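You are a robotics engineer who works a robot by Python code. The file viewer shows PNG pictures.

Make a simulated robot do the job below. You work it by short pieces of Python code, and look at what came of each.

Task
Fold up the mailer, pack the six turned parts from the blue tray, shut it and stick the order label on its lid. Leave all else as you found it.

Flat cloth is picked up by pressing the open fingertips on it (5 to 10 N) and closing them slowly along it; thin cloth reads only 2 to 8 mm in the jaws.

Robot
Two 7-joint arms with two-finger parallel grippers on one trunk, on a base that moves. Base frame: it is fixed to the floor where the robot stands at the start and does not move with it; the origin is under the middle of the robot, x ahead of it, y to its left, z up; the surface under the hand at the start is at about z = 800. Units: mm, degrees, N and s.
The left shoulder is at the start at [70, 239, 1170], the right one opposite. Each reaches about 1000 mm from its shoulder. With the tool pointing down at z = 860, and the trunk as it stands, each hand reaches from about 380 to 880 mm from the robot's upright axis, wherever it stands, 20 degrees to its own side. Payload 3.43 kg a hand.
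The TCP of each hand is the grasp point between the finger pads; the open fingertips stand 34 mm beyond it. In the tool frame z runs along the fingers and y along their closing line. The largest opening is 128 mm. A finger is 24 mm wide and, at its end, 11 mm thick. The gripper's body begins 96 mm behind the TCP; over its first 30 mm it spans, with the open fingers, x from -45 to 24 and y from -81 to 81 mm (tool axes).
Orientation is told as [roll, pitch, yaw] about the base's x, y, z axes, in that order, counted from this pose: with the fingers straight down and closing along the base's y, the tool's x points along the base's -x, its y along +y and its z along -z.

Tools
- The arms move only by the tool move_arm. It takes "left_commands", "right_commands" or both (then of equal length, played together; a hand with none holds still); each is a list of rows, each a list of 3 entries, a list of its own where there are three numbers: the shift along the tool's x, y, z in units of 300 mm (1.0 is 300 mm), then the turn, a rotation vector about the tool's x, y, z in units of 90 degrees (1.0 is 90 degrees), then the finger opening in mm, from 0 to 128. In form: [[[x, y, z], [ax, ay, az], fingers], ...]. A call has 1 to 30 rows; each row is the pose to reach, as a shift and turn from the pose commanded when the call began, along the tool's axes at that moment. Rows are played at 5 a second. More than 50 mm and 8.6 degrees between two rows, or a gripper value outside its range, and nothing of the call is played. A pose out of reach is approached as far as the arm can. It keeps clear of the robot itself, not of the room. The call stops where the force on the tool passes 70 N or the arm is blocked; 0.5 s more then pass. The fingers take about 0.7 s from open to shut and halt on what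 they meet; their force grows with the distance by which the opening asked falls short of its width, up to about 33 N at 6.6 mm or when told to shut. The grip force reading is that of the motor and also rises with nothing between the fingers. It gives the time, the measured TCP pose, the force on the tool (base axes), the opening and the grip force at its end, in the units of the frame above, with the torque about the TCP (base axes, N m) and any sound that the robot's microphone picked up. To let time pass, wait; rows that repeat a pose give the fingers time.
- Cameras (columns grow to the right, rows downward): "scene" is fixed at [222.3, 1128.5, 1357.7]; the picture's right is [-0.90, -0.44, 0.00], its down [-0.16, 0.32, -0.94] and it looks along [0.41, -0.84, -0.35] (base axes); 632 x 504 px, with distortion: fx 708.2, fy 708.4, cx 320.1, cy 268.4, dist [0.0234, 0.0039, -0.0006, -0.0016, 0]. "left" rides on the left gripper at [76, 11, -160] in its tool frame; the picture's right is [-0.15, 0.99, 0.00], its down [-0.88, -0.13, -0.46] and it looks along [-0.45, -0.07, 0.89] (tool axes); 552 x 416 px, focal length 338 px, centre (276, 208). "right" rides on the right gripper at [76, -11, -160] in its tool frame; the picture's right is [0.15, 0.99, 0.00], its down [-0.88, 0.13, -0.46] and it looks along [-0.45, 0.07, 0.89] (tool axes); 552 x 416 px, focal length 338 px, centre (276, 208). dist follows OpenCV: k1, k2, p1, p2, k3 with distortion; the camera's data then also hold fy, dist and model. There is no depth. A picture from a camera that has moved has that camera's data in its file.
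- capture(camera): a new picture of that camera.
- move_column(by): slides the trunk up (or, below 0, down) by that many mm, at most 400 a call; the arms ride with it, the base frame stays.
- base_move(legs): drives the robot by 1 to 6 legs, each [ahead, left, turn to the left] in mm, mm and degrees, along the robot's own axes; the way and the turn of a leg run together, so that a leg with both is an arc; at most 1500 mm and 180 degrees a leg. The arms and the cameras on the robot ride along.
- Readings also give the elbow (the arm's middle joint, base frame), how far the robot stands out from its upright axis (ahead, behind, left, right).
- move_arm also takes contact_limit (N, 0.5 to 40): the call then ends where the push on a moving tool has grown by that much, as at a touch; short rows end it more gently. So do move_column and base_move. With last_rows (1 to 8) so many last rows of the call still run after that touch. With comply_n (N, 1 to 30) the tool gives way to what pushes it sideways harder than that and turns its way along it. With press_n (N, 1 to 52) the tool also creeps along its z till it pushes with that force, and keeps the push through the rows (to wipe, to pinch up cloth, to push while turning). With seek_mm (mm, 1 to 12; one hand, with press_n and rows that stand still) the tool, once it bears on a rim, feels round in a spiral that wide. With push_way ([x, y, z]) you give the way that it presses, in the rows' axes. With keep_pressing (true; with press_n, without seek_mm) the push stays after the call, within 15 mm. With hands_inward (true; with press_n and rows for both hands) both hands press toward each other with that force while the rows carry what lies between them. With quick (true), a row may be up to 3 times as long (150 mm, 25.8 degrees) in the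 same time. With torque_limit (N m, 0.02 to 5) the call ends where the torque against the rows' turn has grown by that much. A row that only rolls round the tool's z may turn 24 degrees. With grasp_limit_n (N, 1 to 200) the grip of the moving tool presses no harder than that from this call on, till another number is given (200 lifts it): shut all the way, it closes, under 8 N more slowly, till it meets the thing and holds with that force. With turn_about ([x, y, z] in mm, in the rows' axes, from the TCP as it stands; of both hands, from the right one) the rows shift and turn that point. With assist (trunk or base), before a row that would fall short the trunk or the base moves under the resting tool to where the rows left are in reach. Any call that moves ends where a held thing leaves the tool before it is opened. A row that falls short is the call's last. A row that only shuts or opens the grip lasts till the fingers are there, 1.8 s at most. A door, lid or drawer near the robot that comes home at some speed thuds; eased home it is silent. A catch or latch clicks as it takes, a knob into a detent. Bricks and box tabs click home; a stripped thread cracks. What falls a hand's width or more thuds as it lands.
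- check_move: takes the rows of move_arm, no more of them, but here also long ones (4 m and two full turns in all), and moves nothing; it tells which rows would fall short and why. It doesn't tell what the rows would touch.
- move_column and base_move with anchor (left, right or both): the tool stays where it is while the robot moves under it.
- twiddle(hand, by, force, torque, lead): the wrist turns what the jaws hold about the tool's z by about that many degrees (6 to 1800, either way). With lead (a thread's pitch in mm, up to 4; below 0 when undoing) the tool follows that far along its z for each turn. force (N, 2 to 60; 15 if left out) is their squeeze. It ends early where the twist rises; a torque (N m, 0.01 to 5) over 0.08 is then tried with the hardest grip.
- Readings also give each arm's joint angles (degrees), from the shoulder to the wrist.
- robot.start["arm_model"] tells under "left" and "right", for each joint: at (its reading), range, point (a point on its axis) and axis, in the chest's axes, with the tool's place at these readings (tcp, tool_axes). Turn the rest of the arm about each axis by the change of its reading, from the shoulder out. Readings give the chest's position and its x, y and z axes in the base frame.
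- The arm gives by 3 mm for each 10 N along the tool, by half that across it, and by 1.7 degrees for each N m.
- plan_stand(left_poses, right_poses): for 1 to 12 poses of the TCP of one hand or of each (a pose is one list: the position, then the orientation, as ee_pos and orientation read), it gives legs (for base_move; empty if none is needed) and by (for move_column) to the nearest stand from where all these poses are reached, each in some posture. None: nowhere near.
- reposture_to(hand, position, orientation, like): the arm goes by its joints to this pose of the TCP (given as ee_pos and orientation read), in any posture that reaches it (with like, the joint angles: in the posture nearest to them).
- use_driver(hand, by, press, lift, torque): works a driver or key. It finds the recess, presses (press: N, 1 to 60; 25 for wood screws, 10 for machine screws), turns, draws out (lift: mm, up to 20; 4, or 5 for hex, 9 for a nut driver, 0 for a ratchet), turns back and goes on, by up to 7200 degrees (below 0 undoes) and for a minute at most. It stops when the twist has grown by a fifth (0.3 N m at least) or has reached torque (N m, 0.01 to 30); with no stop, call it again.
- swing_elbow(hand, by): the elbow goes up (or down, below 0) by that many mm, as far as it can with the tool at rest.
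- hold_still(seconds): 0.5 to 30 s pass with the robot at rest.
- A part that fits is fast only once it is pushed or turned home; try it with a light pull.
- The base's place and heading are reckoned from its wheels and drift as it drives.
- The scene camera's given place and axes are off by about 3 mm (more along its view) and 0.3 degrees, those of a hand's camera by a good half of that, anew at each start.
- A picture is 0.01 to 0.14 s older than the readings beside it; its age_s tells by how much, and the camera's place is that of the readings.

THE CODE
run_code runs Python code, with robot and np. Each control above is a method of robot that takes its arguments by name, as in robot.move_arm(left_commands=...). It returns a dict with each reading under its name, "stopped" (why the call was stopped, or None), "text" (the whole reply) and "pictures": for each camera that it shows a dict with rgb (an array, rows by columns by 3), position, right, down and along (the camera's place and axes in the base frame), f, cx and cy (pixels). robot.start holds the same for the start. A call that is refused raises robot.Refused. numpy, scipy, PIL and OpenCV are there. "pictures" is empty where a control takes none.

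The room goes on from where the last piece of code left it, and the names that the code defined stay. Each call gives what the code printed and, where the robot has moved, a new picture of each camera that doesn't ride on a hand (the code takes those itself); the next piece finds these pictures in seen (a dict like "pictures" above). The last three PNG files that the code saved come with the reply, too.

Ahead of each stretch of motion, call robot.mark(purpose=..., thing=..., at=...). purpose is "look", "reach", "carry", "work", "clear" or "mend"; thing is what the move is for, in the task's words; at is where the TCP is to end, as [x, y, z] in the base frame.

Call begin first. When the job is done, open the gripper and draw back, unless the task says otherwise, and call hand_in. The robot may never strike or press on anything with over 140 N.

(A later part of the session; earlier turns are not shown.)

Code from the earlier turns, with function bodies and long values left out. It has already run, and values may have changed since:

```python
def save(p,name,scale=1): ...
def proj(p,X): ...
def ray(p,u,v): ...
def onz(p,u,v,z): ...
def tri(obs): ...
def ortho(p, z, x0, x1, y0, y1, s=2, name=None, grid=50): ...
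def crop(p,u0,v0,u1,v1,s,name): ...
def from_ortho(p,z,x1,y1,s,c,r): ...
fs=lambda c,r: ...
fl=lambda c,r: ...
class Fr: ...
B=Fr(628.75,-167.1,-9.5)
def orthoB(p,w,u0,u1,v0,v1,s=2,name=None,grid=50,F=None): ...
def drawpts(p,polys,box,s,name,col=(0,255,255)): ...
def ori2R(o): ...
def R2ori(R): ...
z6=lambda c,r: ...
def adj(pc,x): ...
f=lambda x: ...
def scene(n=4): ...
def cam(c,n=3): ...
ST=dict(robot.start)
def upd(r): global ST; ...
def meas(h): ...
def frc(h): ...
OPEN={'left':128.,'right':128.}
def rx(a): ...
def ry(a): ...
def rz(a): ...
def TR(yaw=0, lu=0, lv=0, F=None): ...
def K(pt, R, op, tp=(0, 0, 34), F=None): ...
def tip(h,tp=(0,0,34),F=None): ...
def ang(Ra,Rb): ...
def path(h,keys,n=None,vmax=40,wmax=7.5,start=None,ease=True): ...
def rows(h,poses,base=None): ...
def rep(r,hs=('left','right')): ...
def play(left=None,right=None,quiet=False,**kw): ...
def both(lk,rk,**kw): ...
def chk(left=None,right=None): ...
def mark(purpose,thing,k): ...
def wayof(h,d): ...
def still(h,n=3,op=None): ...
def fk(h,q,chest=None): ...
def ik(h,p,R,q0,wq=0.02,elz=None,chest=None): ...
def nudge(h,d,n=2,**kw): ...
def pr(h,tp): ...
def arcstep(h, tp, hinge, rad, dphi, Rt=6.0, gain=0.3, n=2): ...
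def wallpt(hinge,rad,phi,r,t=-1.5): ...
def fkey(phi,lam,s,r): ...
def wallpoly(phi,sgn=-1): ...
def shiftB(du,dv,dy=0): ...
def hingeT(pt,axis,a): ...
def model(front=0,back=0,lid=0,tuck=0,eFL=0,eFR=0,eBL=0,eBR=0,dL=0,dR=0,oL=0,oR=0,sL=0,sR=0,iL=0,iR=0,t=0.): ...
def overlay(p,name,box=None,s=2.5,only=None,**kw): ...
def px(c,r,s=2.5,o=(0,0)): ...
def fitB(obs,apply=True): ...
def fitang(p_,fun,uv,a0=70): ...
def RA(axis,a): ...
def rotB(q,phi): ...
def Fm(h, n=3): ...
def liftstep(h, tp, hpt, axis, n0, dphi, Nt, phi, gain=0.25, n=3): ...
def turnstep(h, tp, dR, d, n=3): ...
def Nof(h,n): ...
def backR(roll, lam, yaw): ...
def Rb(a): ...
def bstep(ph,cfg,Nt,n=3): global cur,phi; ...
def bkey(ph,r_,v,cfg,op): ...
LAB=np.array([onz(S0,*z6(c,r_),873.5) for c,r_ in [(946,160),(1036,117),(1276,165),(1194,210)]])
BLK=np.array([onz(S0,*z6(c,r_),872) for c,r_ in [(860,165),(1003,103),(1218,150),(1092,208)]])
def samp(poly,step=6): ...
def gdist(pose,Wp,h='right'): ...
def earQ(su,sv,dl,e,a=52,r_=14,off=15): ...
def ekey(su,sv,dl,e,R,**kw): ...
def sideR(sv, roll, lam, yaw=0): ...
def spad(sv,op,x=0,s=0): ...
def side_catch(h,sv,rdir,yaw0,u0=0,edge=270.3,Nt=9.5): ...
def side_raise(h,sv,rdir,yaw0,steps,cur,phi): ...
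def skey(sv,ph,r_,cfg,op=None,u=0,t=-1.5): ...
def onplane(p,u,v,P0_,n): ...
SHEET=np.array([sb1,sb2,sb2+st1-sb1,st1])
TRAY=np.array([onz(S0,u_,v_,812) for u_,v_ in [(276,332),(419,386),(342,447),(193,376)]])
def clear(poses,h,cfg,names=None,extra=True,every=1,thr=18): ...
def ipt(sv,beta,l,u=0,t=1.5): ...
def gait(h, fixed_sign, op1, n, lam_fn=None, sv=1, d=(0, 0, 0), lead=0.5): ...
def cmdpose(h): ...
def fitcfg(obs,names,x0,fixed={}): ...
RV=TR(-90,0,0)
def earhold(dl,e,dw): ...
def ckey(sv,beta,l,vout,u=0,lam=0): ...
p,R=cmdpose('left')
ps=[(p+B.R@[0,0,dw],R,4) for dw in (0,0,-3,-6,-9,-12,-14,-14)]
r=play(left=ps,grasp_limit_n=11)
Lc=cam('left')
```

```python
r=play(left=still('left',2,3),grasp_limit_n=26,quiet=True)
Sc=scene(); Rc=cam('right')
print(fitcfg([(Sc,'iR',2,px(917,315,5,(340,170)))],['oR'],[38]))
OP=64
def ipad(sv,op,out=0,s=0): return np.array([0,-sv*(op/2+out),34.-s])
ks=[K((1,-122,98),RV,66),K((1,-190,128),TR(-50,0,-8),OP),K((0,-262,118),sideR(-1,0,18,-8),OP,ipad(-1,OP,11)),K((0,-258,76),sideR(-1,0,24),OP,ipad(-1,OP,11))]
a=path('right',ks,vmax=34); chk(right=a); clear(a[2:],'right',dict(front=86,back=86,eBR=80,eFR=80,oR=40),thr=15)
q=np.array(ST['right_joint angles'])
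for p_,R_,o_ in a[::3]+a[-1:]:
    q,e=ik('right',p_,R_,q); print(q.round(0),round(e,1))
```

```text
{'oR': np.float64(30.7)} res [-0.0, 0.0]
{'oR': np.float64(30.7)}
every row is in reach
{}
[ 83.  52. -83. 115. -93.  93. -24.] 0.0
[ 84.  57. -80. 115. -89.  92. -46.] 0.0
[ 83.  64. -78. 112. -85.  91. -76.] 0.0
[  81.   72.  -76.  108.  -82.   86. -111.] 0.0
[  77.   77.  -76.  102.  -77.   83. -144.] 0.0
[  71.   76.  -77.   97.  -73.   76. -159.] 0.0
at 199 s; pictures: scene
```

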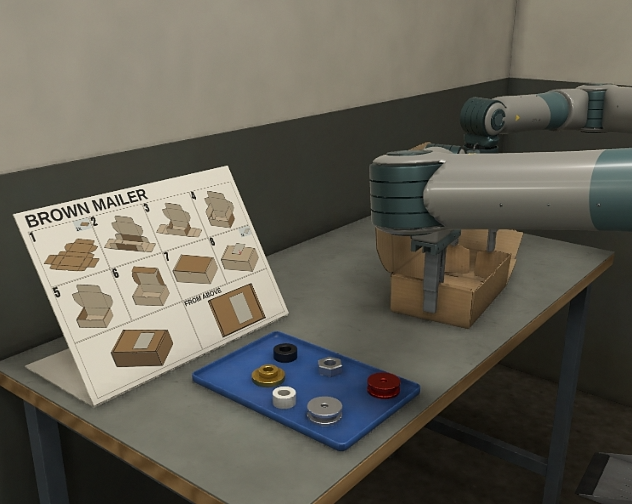

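```python
ks=[K((1,-122,98),RV,66),K((1,-190,122),TR(-52,3,-4),OP),K((0,-264,108),sideR(-1,8,10,-12),OP,ipad(-1,OP,11)),K((0,-262,64),sideR(-1,8,14,-4),OP,ipad(-1,OP,11))]
a=path('right',ks,vmax=34); chk(right=a); clear(a[2:],'right',dict(front=86,back=86,eBR=80,eFR=80,oR=34),thr=12)
mark('reach','mailer right side wall',ks[-1])
r=play(right=a); print(ST['right_elbow']); rep(r,['left'])
Rc=cam('right'); overlay(Rc,'r.png',front=86,back=86,eBR=78,eFR=78,oR=32,only=['base','front','back','eBR','eFR','oR','iR'])
Sc=scene(); overlay(Sc,'s.png',(340,170,570,350),5,front=86,back=86,eBR=78,eFR=78,oR=32,oL=90,sL=90,iL=90,eFL=90,eBL=90);
```

```text
every row is in reach
{}
right tip [  -3.7 -305.4   54.4] F(uvw) [-0.1  0.6  0.3] T [-0.03  0.01 -0.02] op 64.7 g 0.2 q [78, 71, -81, 96, -78, 88, -149]
 t 202.7 stopped: None ["right joints allow a turn about the tool's z of: [320.0, -20.0]"]
[237.5, -636.7, 1136.0]
left tip [ -1.  112.8  21.7] F(uvw) [-0.2  0.3 15.3] T [ 0.01  0.71 -0.14] op 8.9 g 33.1 q [86, 12, -96, 97, -96, 84, -98]
 t 202.7 stopped: None ["right joints allow a turn about the tool's z of: [320.0, -20.0]"]
at 203 s; pictures: scene, r.png, s.png
```

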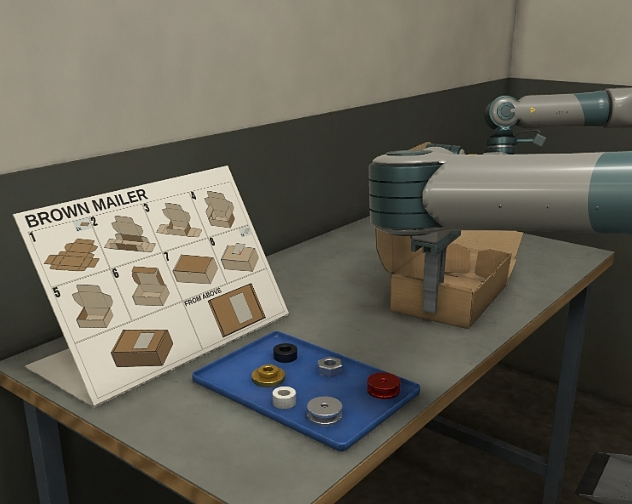

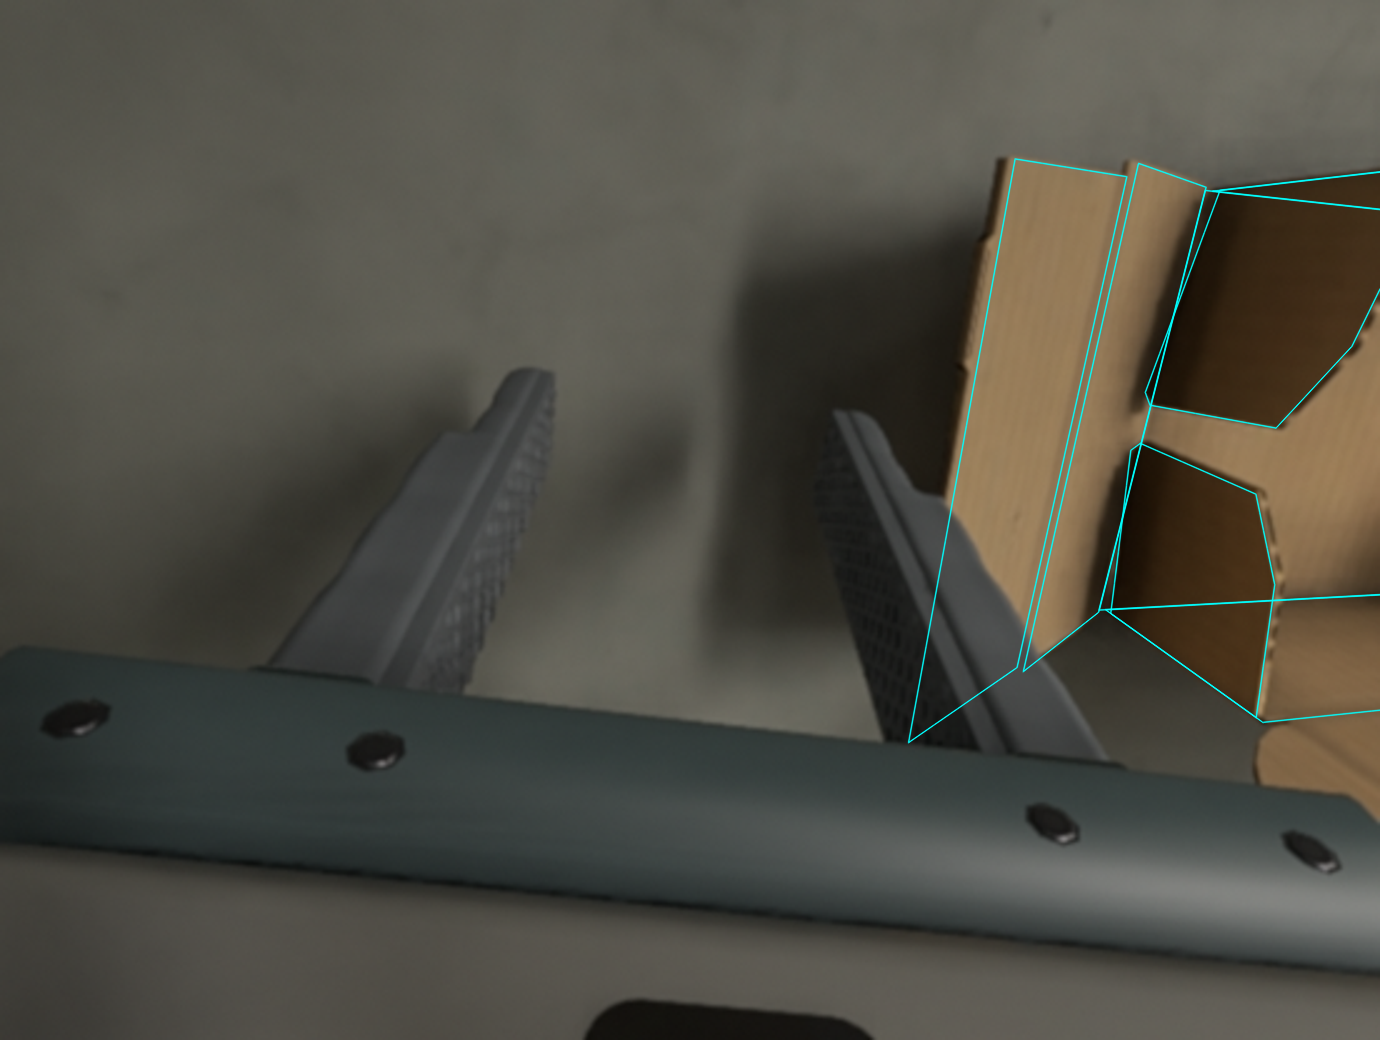

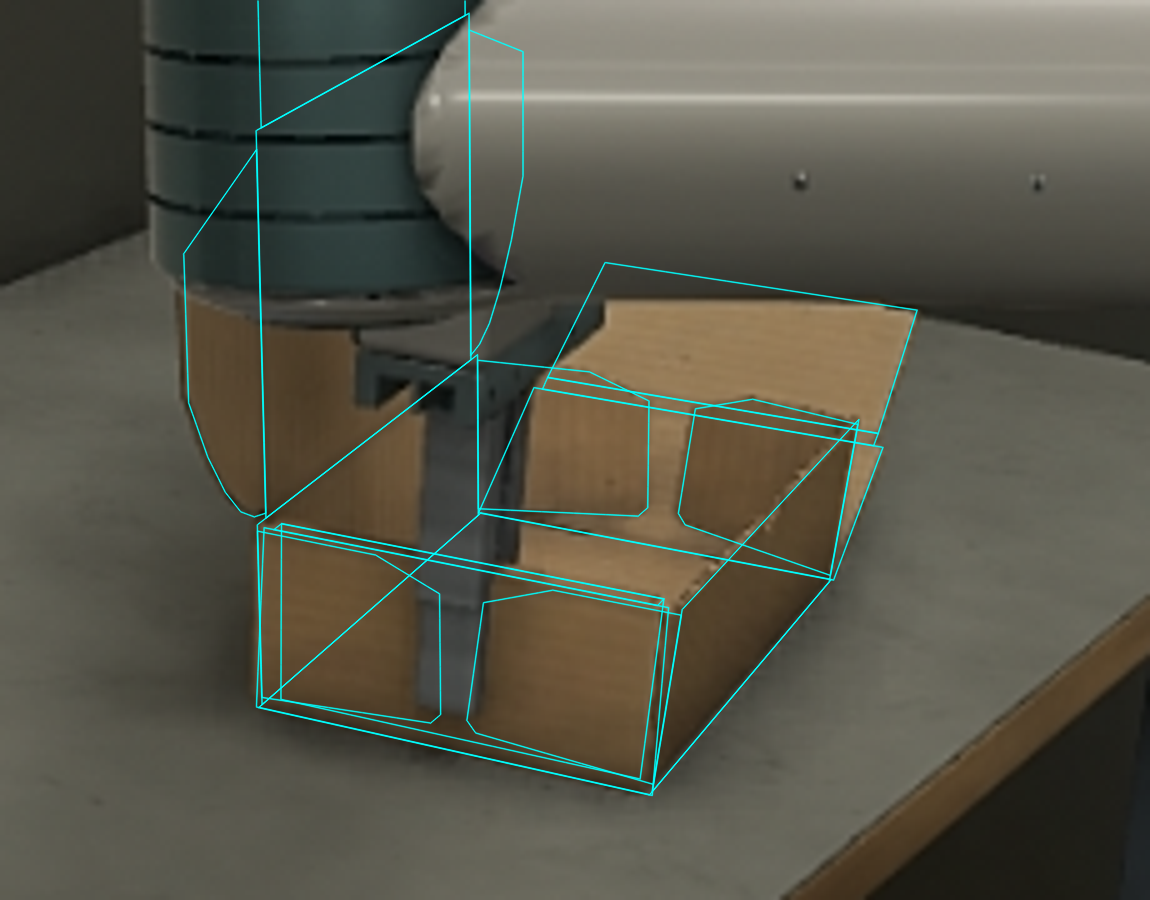

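```python
import inspect
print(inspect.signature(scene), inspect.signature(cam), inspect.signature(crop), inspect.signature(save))
ps=scene(3); pr_=cam('right')
cfg=dict(front=87,back=87,lid=0,eFL=90,eBL=90,eFR=78,eBR=78,oL=90,sL=90,iL=90,oR=31)
overlay(ps,'a.png',(150,120,632,504),2.2,**cfg)
overlay(pr_,'b.png',None,2,**cfg)
print(tip('right',ipad(-1,64,11)), meas('right'), R2ori(meas('right')[1]))
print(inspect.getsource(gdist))
```

```text
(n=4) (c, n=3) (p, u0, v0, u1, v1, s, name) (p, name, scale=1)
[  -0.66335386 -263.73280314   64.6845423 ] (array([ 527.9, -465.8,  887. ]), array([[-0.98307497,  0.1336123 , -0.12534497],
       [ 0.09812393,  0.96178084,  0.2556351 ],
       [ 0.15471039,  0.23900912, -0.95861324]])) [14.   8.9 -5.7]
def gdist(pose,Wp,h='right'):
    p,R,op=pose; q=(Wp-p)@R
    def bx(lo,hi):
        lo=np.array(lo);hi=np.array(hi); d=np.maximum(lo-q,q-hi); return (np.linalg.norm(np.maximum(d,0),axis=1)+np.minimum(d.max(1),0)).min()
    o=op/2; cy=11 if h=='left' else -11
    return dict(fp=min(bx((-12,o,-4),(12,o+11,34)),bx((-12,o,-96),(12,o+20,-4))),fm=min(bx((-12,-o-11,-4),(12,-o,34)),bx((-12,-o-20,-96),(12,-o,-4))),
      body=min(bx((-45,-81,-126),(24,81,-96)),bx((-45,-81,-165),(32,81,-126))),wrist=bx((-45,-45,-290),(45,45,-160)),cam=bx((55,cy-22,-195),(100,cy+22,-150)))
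at 203 s; pictures: a.png, b.png
```

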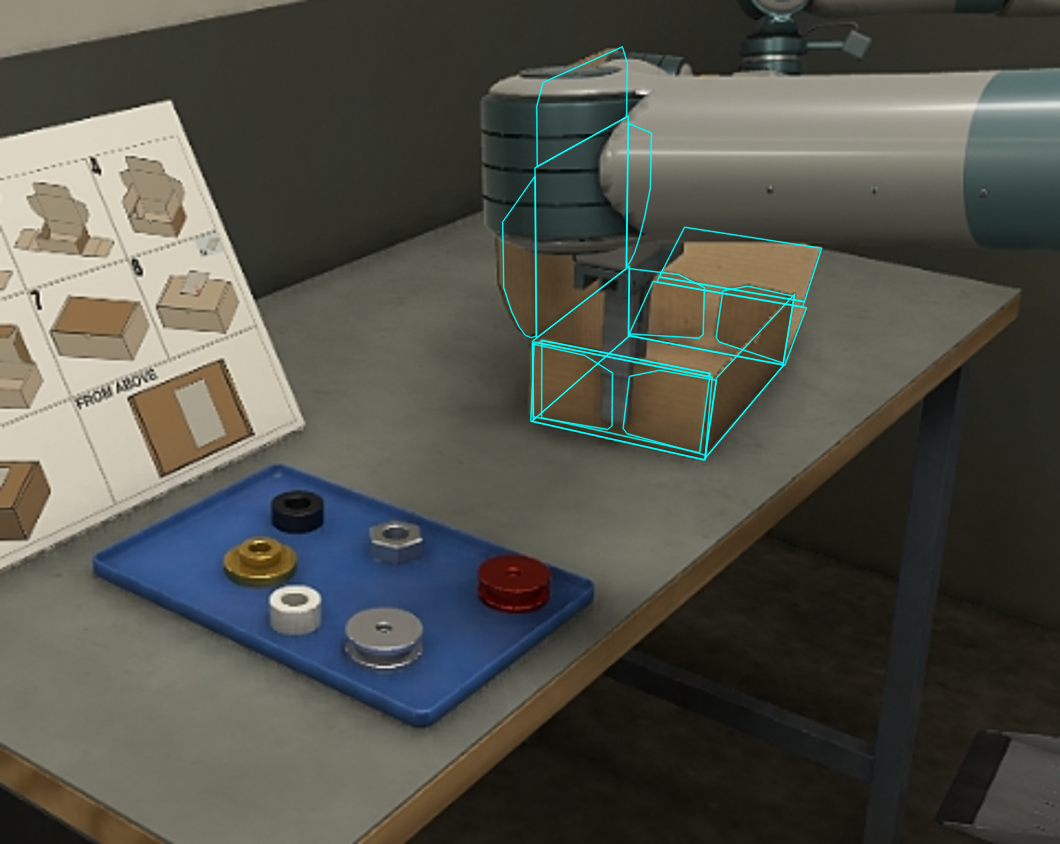

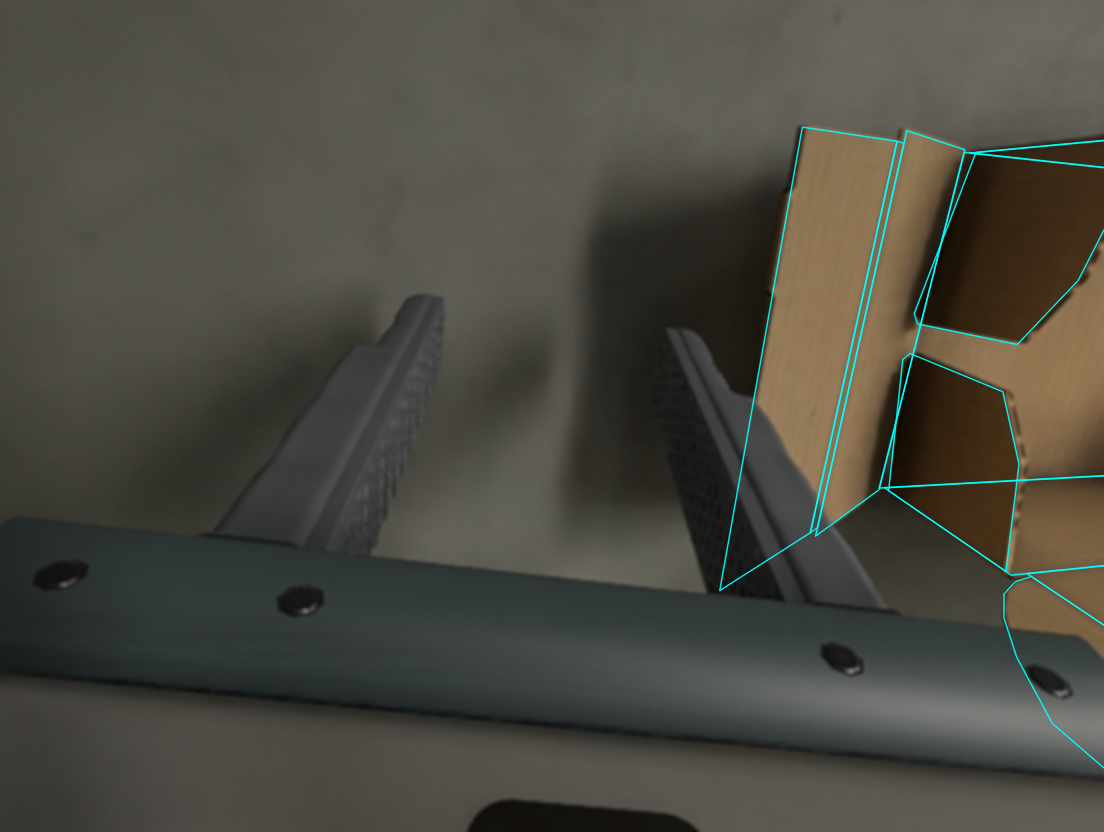

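```python
OP=64
def akey(ph,roll,lam,yaw,s=20):
    R_=sideR(-1,roll,lam,yaw)
    if ph<=90-lam: return K(wallpt((0,-118.5,1.3),(0,-1,0),ph,152,-1.5),R_,OP,ipad(-1,OP,11,s))
    return K(wallpt((0,-118.5,1.3),(0,-1,0),ph,152-s,-1.5),R_,OP,ipad(-1,OP,11,0))
def bkey(beta,l,lam): return K(ipt(-1,beta,l),sideR(-1,0,lam,0),OP,ipad(-1,OP,11,0))
kA=[akey(31,8,14,-4,18),akey(40,7,15,-3,20),akey(50,5,16,-2),akey(60,3,16,-1),akey(70,1,16,0),akey(80,0,16,0),akey(90,0,15,0)]
kB=[bkey(15,53,14),bkey(30,54,12),bkey(45,56,9),bkey(60,58,6),bkey(72,60,3)]
for k in kA+kB: print(B.L(k[0]).round(1), B.L(k[0]+k[1]@ipad(-1,OP,11)).round(1), B.L(k[0]+k[1]@spad(-1,OP)).round(1))
pA=path('right',kA+kB[:2],vmax=14)
print(len(pA)); r=chk(right=pA)
clear(pA,'right',dict(front=87,back=87,eFL=90,eBL=90,eFR=85,eBR=85,oL=90,sL=90,iL=90,oR=31),names=['lid','dR','tuck','front','back'],thr=40)
q=np.array(ST['right_joint angles'])
```

```text
[  -0.7 -295.1   83.7] [  -2.5 -245.2   61. ] [  -7.7 -318.    43.6]
[  -0.5 -281.   100.4] [  -2.4 -230.8   78.7] [  -6.3 -303.2   59.8]
[  -0.3 -262.5  118.5] [  -1.7 -211.9   97.6] [  -4.4 -284.    77.2]
[  -0.  -241.   133.8] [  -1.  -190.3  113. ] [  -2.4 -262.4   92.4]
[ 2.000e-01 -2.171e+02  1.452e+02] [  -0.3 -166.4  124.4] [  -0.3 -238.5  103.7]
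[  -0.  -193.6  151.9] [  -0.  -142.9  131. ] [   0.  -215.   110.4]
[   0.  -170.3  155. ] [   0.  -120.   133.3] [  -0.  -192.4  113.9]
[   0.  -155.3  155.9] [   0.  -105.3  133.3] [   0.  -178.1  115.2]
[   0.  -140.1  153.4] [  0.  -91.  129.1] [   0.  -164.3  113.5]
[   0.  -125.1  148.8] [ -0.  -77.3 121.9] [  -0.  -151.4  110.2]
[   0.  -111.8  140.5] [ -0.  -65.5 111.2] [  -0.  -140.1  103.3]
[   0.  -102.5  132.1] [ -0.  -57.8 100.4] [   0.  -132.7   96.5]
16
every row is in reach
{}
at 203 s; pictures: scene
```

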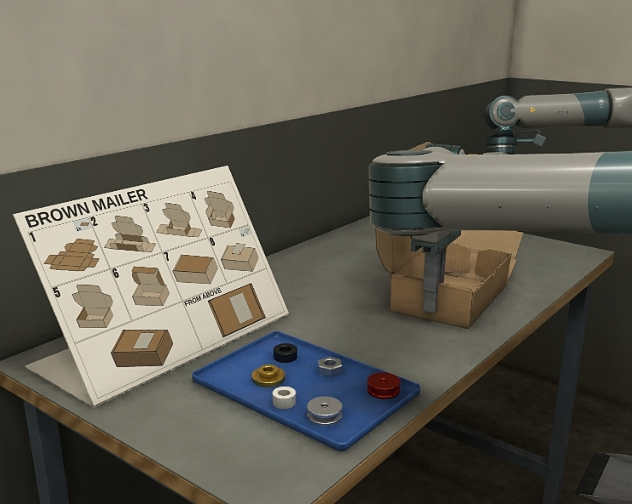

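```python
mark('work','right side wall of the mailer',kA[-1])
pA=path('right',kA,vmax=15)
r=play(right=pA)
print(tip('right',ipad(-1,64,11)))
ps=scene(2); pr_=cam('right')
cfg=dict(front=87,back=87,lid=0,eFL=90,eBL=90,eFR=90,eBR=90,oL=90,sL=90,iL=90,oR=90)
overlay(ps,'a.png',(330,130,600,350),3.5,**cfg)
overlay(pr_,'b.png',None,2,**cfg)
```

```text
right tip [   0.7 -160.5  122.6] F(uvw) [ 0.9 -0.5  0.2] T [-0.03 -0.01  0.01] op 64.7 g 0.0 q [82, 64, -77, 114, -82, 85, -127]
 t 205.8 stopped: None ["right joints allow a turn about the tool's z of: [300.0, -40.0]"]
[   0.58021592 -118.93851723  133.61247241]
at 206 s; pictures: scene, a.png, b.png
```

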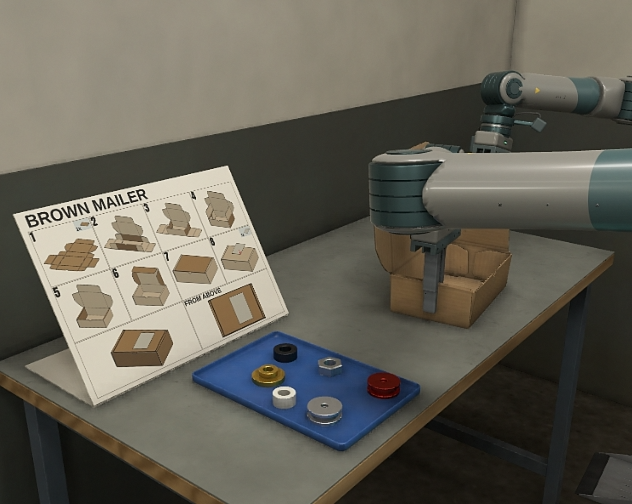

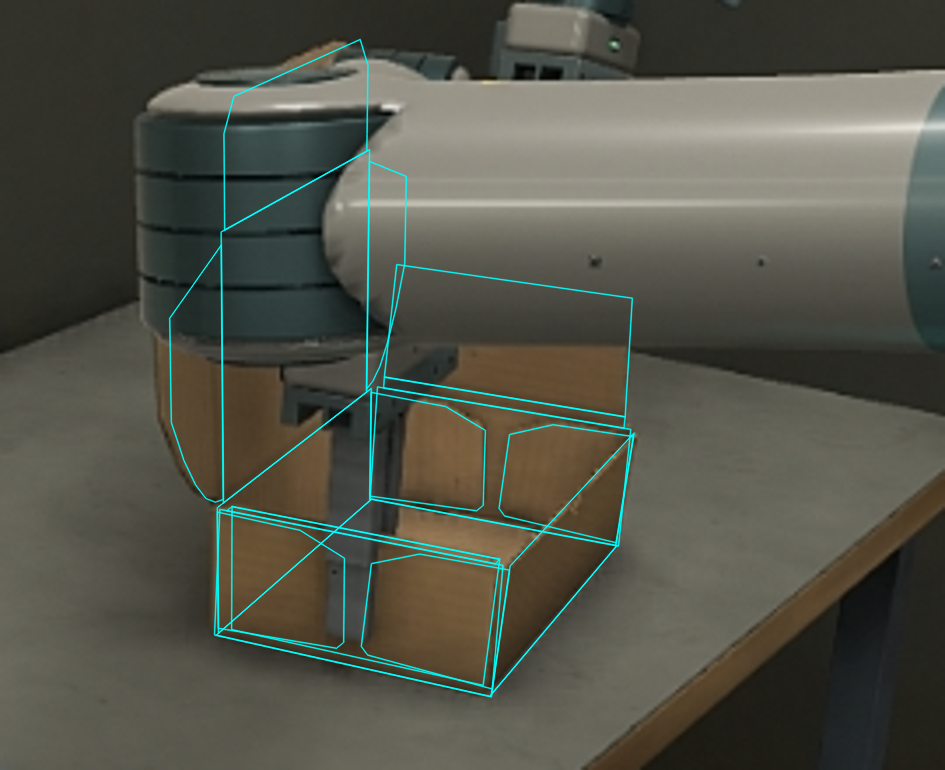

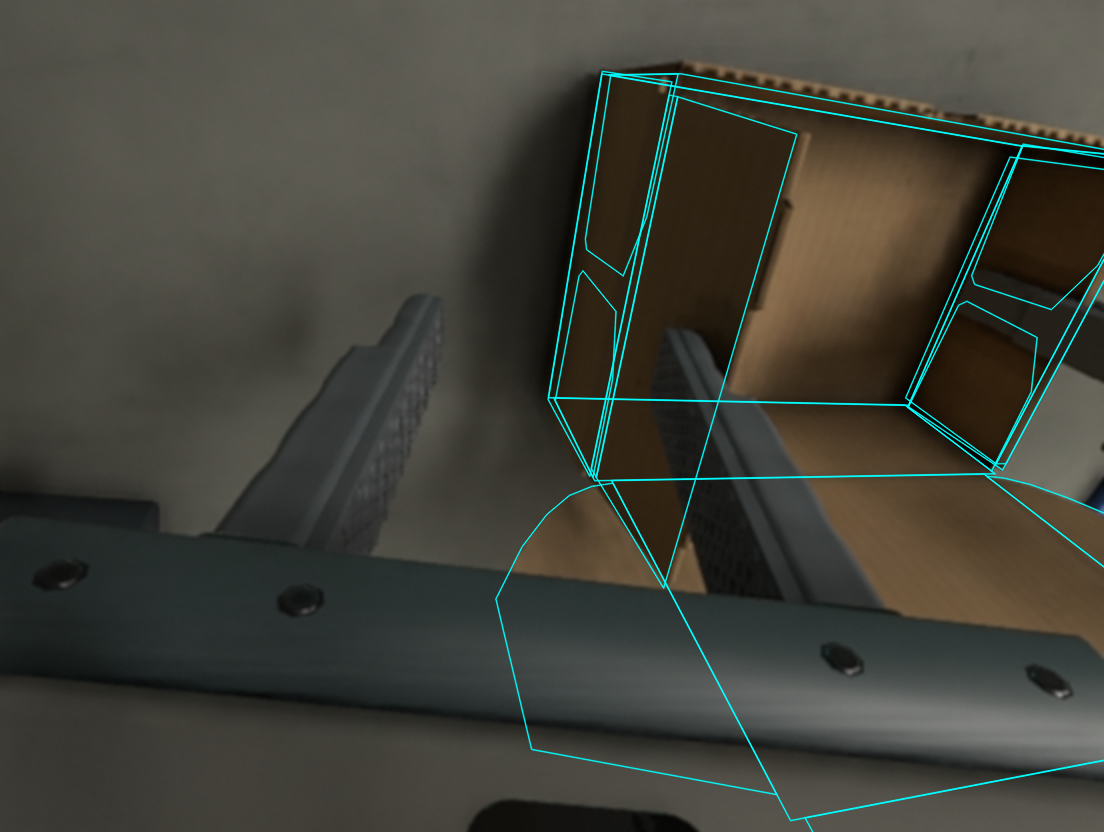

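```python
kC=[ckey(-1,b,52,vo) for b,vo in [(84,125),(92,125),(102,124.5)]]
mark('work','right inner wall of the mailer',kC[-1])
pB=path('right',kB+kC,vmax=10)
print(len(pB))
r=play(right=pB)
print(tip('right',spad(1,OPEN['right'])),tip('right',spad(-1,OPEN['right'])), ipt(-1,102,52))
ps=scene(2); pr_=cam('right')
cfg=dict(front=87,back=87,lid=0,eFL=90,eBL=90,eFR=90,eBR=90,oL=90,sL=90,iL=90,oR=90,sR=51,iR=51)
overlay(ps,'a.png',(330,130,600,350),3.5,**cfg)
overlay(pr_,'b.png',None,2,**cfg)
```

```text
12
right tip [ -1.7 -93.7  73.1] F(uvw) [-0.2  0.8  1.9] T [ 0.07 -0.01  0.02] op 62.8 g 0.1 q [82, 49, -84, 116, -94, 92, -110]
 t 209.0 stopped: None ["right joints allow a turn about the tool's z of: [280.0, -60.0]"]
[ -1.68880435 -62.3660521   73.37496539] [  -1.71891921 -124.97922522   72.82855593] [  0.         -61.8844355   69.86105622]
at 209 s; pictures: scene, a.png, b.png
```

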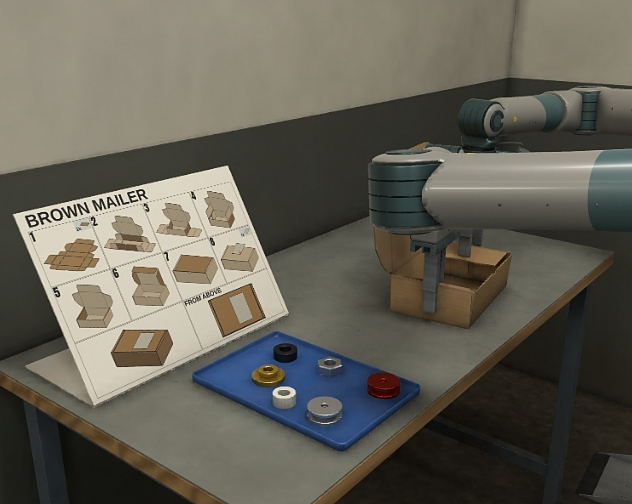

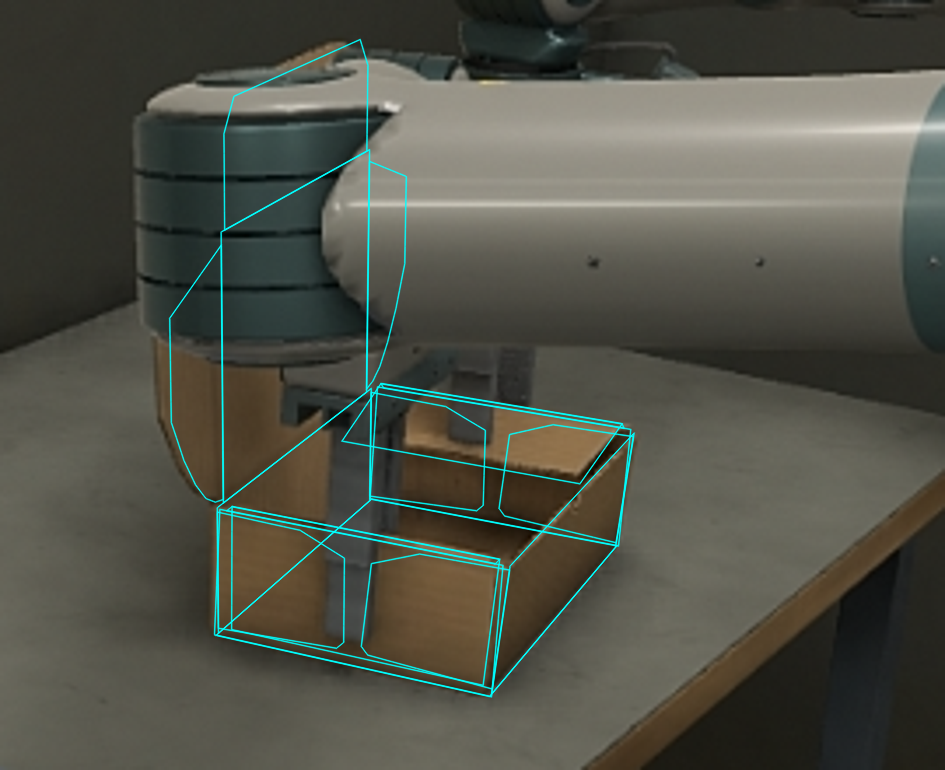

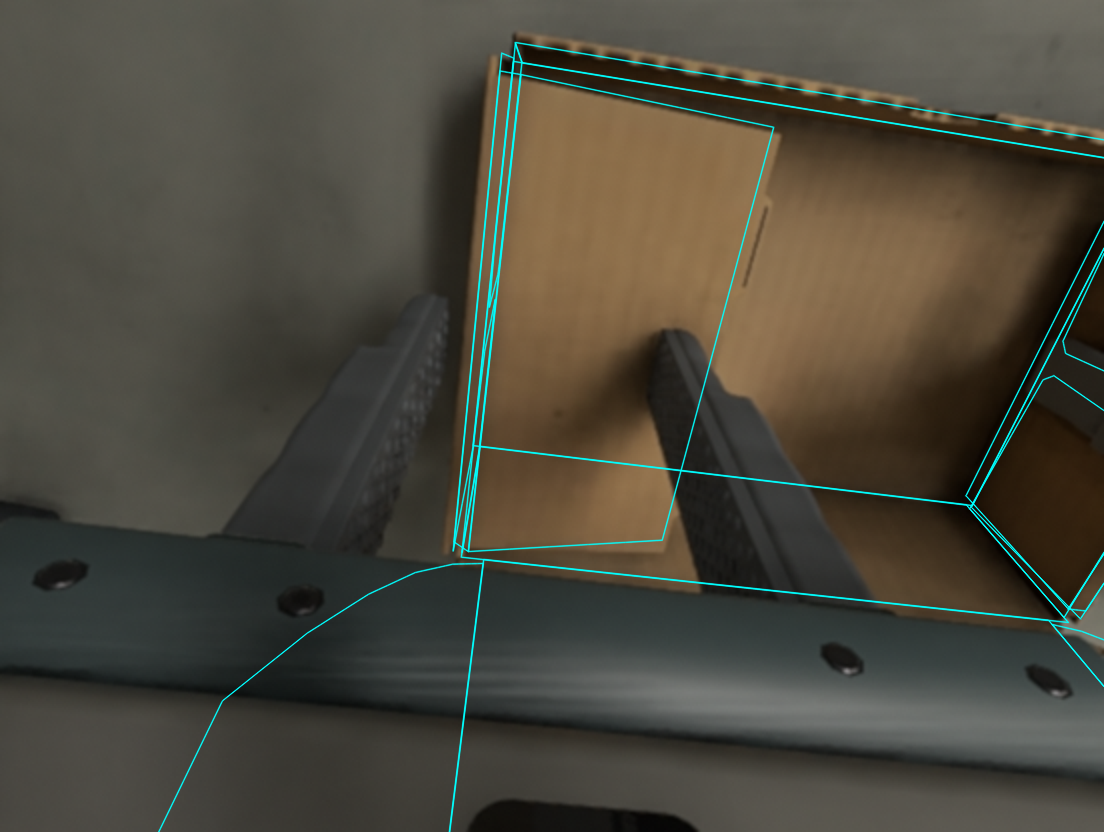

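```python
kD=[ckey(-1,b,52,vo) for b,vo in [(112,124),(122,123.5),(131,123),(139,123),(146,123),(152,122.5),(157,122),(161,121.5)]]
for k in kD: print(B.L(k[0]+k[1]@np.array([0,0,34])).round(1),round(k[2],1))
mark('work','right inner wall of the mailer',kD[-1])
r=play(right=kD)
print(tip('right',spad(1,ST['right_opening'])),tip('right',spad(-1,ST['right_opening'])), ipt(-1,161,52))
ps=scene(2); pr_=cam('right')
cfg=dict(front=87,back=87,lid=0,eFL=90,eBL=90,eFR=90,eBR=90,oL=90,sL=90,iL=90,oR=90,sR=80,iR=81)
overlay(ps,'a.png',(330,130,600,350),3.5,**cfg)
overlay(pr_,'b.png',None,2,only=['iR'],**cfg)
```

```text
[  0.  -94.   60.6] 60.1
[ -0.  -95.5  51.9] 56.0
[  0.  -97.5  44.7] 51.1
[ -0.  -99.8  39. ] 46.3
[   0.  -102.2   34.6] 41.5
[  -0.  -104.2   31.3] 36.5
[  -0.  -106.    28.9] 32.1
[   0.  -107.4   27.3] 28.3
right tip [-1.000e-01 -1.081e+02  2.390e+01] F(uvw) [1.2 2.5 1.8] T [ 0.14 -0.03 -0.03] op 28.4 g 2.0 q [78, 50, -87, 115, -99, 88, -112]
 t 211.4 stopped: None ["right joints allow a turn about the tool's z of: [290.0, -60.0]"]
[-7.68132305e-02 -9.39181793e+01  2.38506917e+01] [-3.94348574e-02 -1.22317982e+02  2.39498261e+01] [  0.         -93.24817889  27.27671954]
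at 211 s; pictures: scene, a.png, b.png
```

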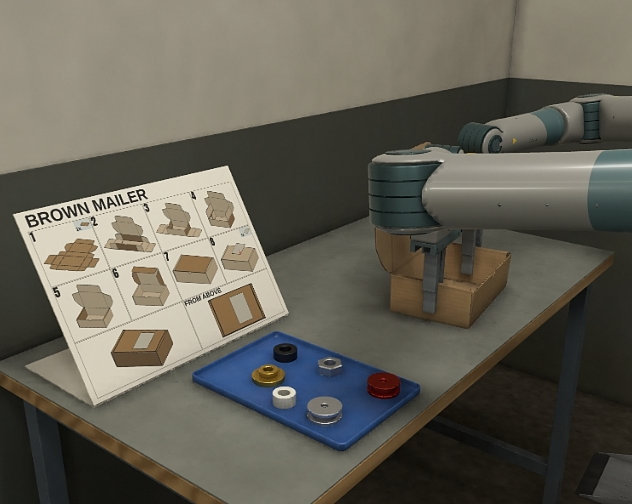

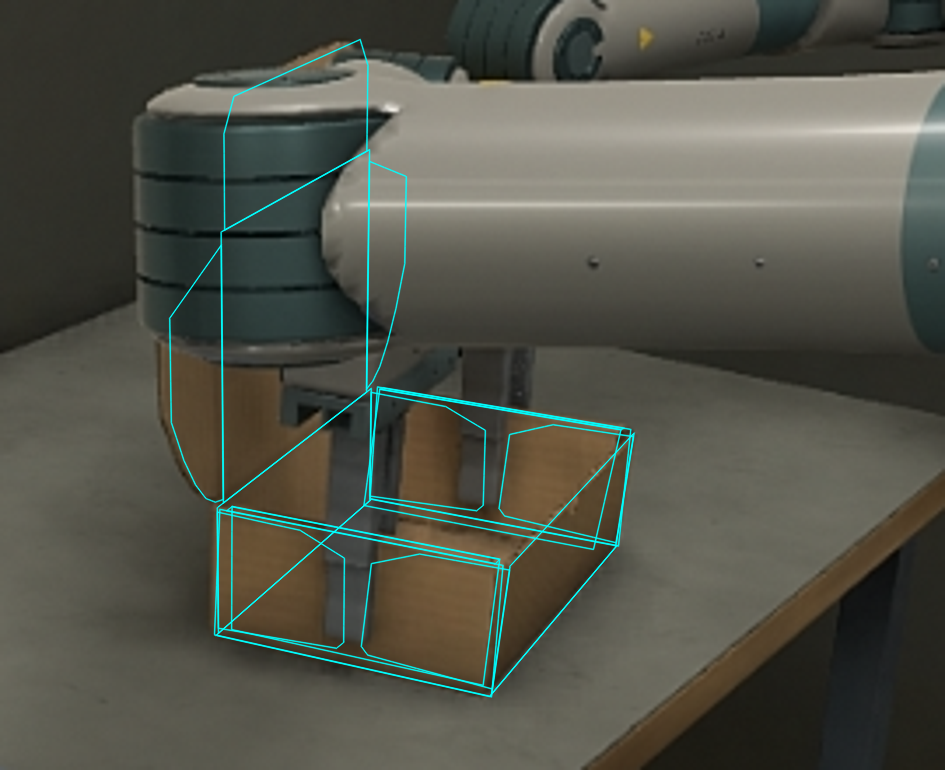

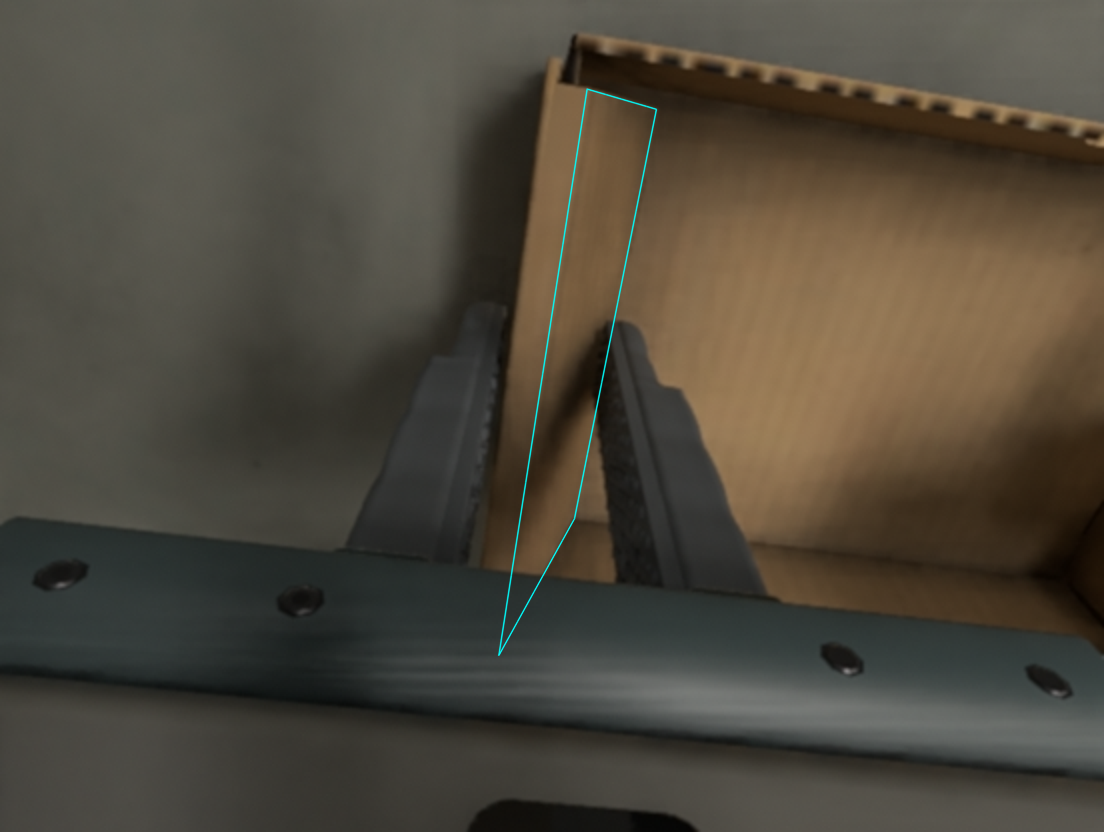

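```python
R0=sideR(-1,0,0)
t0=tip('right')
ks=[K((0,v,w),R0,op) for v,w,op in [(-110,24.5,23),(-112,24.3,18),(-113.7,24,13),(-114.6,24,8),(-115,24,4),(-115,24,4),(-115,24,4)]]
mark('work','right inner wall of the mailer',ks[-1])
r=play(right=ks,grasp_limit_n=30); rep(r)
pr_=cam('right'); save(pr_,'b.png',2)
pl_=cam('left'); save(pl_,'a.png',2)
```

```text
right tip [   1.3 -115.2   25.7] F(uvw) [ 0.7 -2.6  5.1] T [-0.15  0.64  0.04] op 8.5 g 24.8 q [79, 51, -86, 115, -99, 88, -112]
 t 213.7 stopped: None ["right joints allow a turn about the tool's z of: [290.0, -60.0]"]
left tip [ -1.9 114.5  19.8] F(uvw) [-1.4  1.3 11.4] T [-0.01 -0.76  0.11] op 8.9 g 33.0 q [85, 11, -96, 97, -96, 84, -98]
right tip [   1.3 -115.2   25.7] F(uvw) [ 0.7 -2.6  5.1] T [-0.15  0.64  0.04] op 8.5 g 24.8 q [79, 51, -86, 115, -99, 88, -112]
 t 213.7 stopped: None ["right joints allow a turn about the tool's z of: [290.0, -60.0]"]
at 214 s; pictures: scene, b.png, a.png
```

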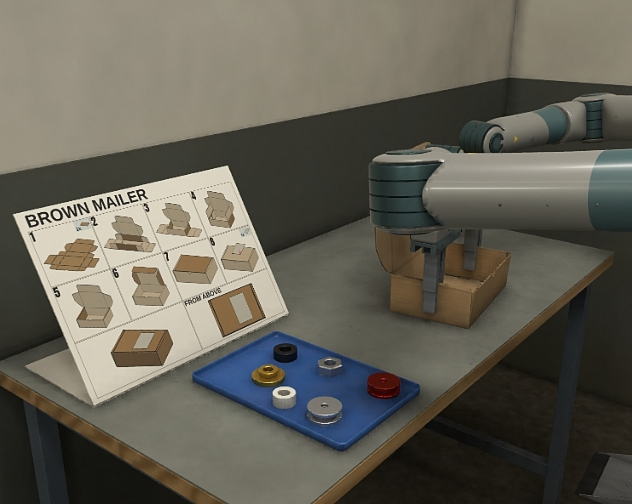

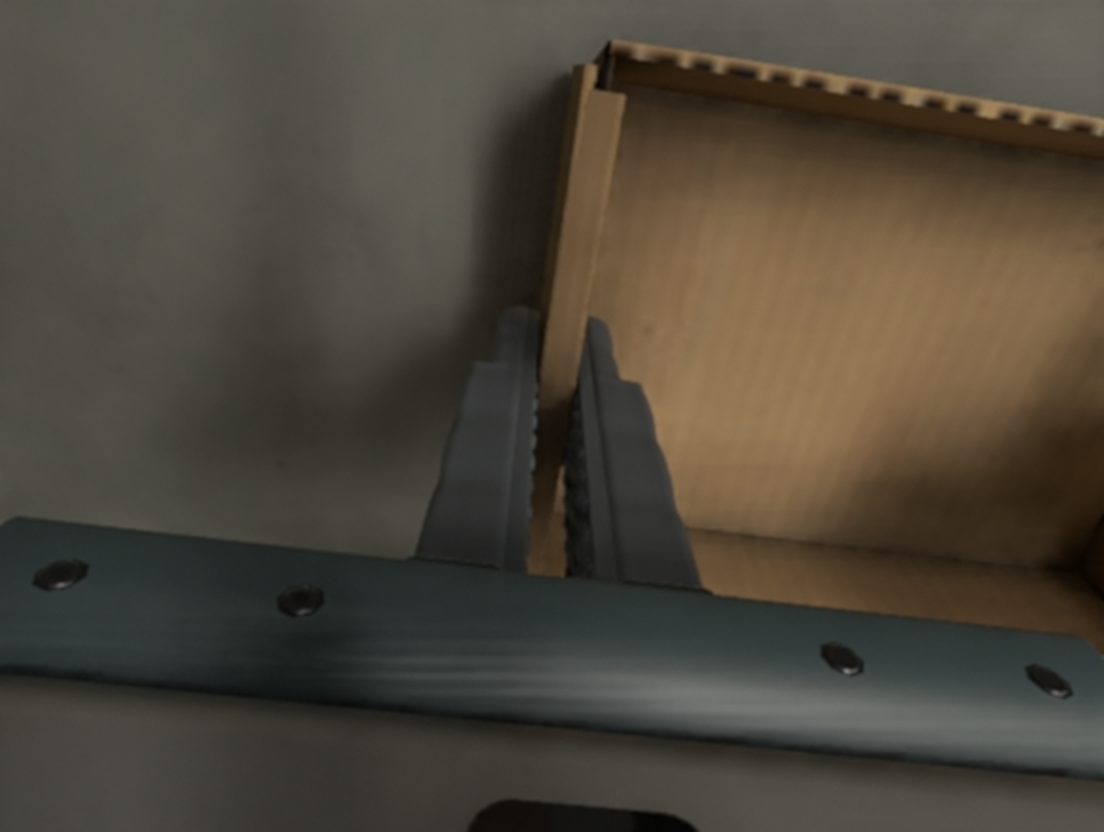

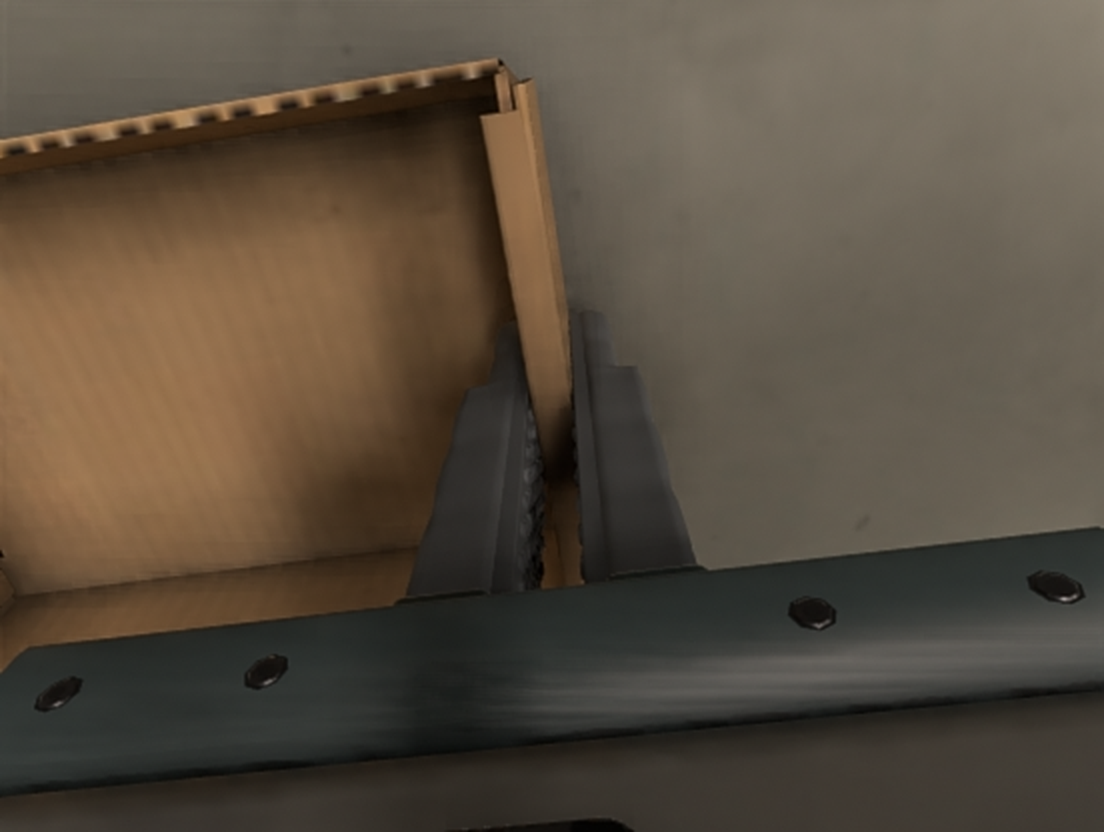

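```python
p,R=cmdpose('right')
ks=[(p+np.array([0,0,d]),R,4.0) for d in (0,0,-3,-6,-9,-12,-14,-14)]
mark('work','right inner wall tabs',ks[-1])
r=play(right=ks,grasp_limit_n=11); rep(r,['left'])
pr_=cam('right'); save(pr_,'b.png',2)
```

```text
right tip [   1.8 -115.    18.8] F(uvw) [-2.9 -3.6 16.8] T [-0.15 -0.06  0.01] op 9.7 g 12.8 q [78, 51, -87, 114, -100, 88, -113]
 t 215.6 stopped: None ["right joints allow a turn about the tool's z of: [290.0, -60.0]", 'heard: click, click']
left tip [ -1.  115.   20.5] F(uvw) [ 3.5  0.9 12.1] T [-0.04  0.77 -0.15] op 8.9 g 33.0 q [85, 11, -96, 97, -96, 84, -98]
 t 215.6 stopped: None ["right joints allow a turn about the tool's z of: [290.0, -60.0]", 'heard: click, click']
at 216 s; pictures: scene, b.png
```

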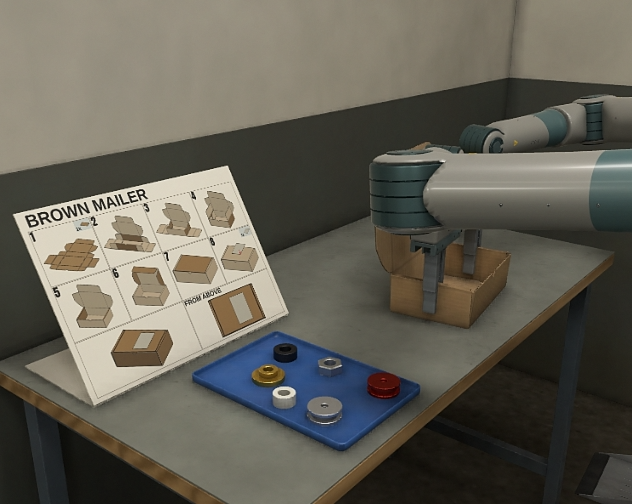

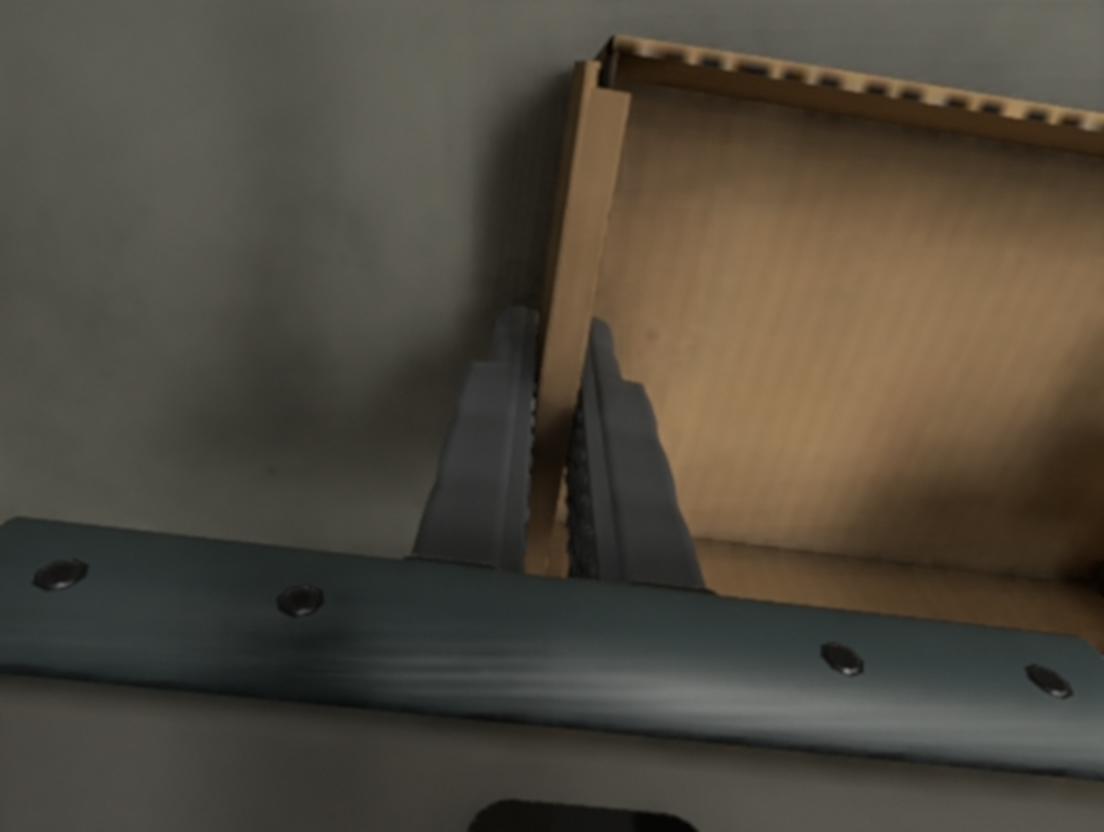

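```python
ps=scene(6); PS_parts=ps
crop(ps,235,330,415,435,6,'a.png')
print(TRAY, LAB, SHEET, BLK)
print({k:v for k,v in ST.items() if 'chest' in k or 'stand' in k or 'trunk' in k or 'robot' in k})
```

```text
[[774.67209263 155.83613509 812.        ]
 [491.12601031 223.56769369 812.        ]
 [532.64959495 416.3226487  812.        ]
 [815.01773089 347.03824471 812.        ]] [[ 741.13316009 -514.75318774  873.5       ]
 [ 727.66383626 -596.77324586  873.5       ]
 [ 615.63143552 -567.97790946  873.5       ]
 [ 628.70047734 -488.62402012  873.5       ]] [[ 798.62824702   66.39141991  803.        ]
 [ 904.6028059   466.38259656  803.        ]
 [1047.74519595  428.45813091 1064.20051703]
 [ 941.77063706   28.46695426 1064.20051703]] [[ 772.4897472  -496.74742105  872.        ]
 [ 749.13452013 -618.13224519  872.        ]
 [ 644.59401748 -585.2075402   872.        ]
 [ 667.6191699  -478.30260974  872.        ]]
{'trunk travel left (down, up)': [-650.0, 290.0], 'robot x, y, heading': [1.6, -2.1, -0.0], 'stands out': [600.0, 299.0, 352.0, 625.0], 'chest position': [2.5, -0.2, 1171.0], 'chest axes': [[1.0, -0.0001, -0.0018], [0.0001, 1.0, 0.0008], [0.0018, -0.0008, 1.0]]}
at 216 s; pictures: a.png
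```

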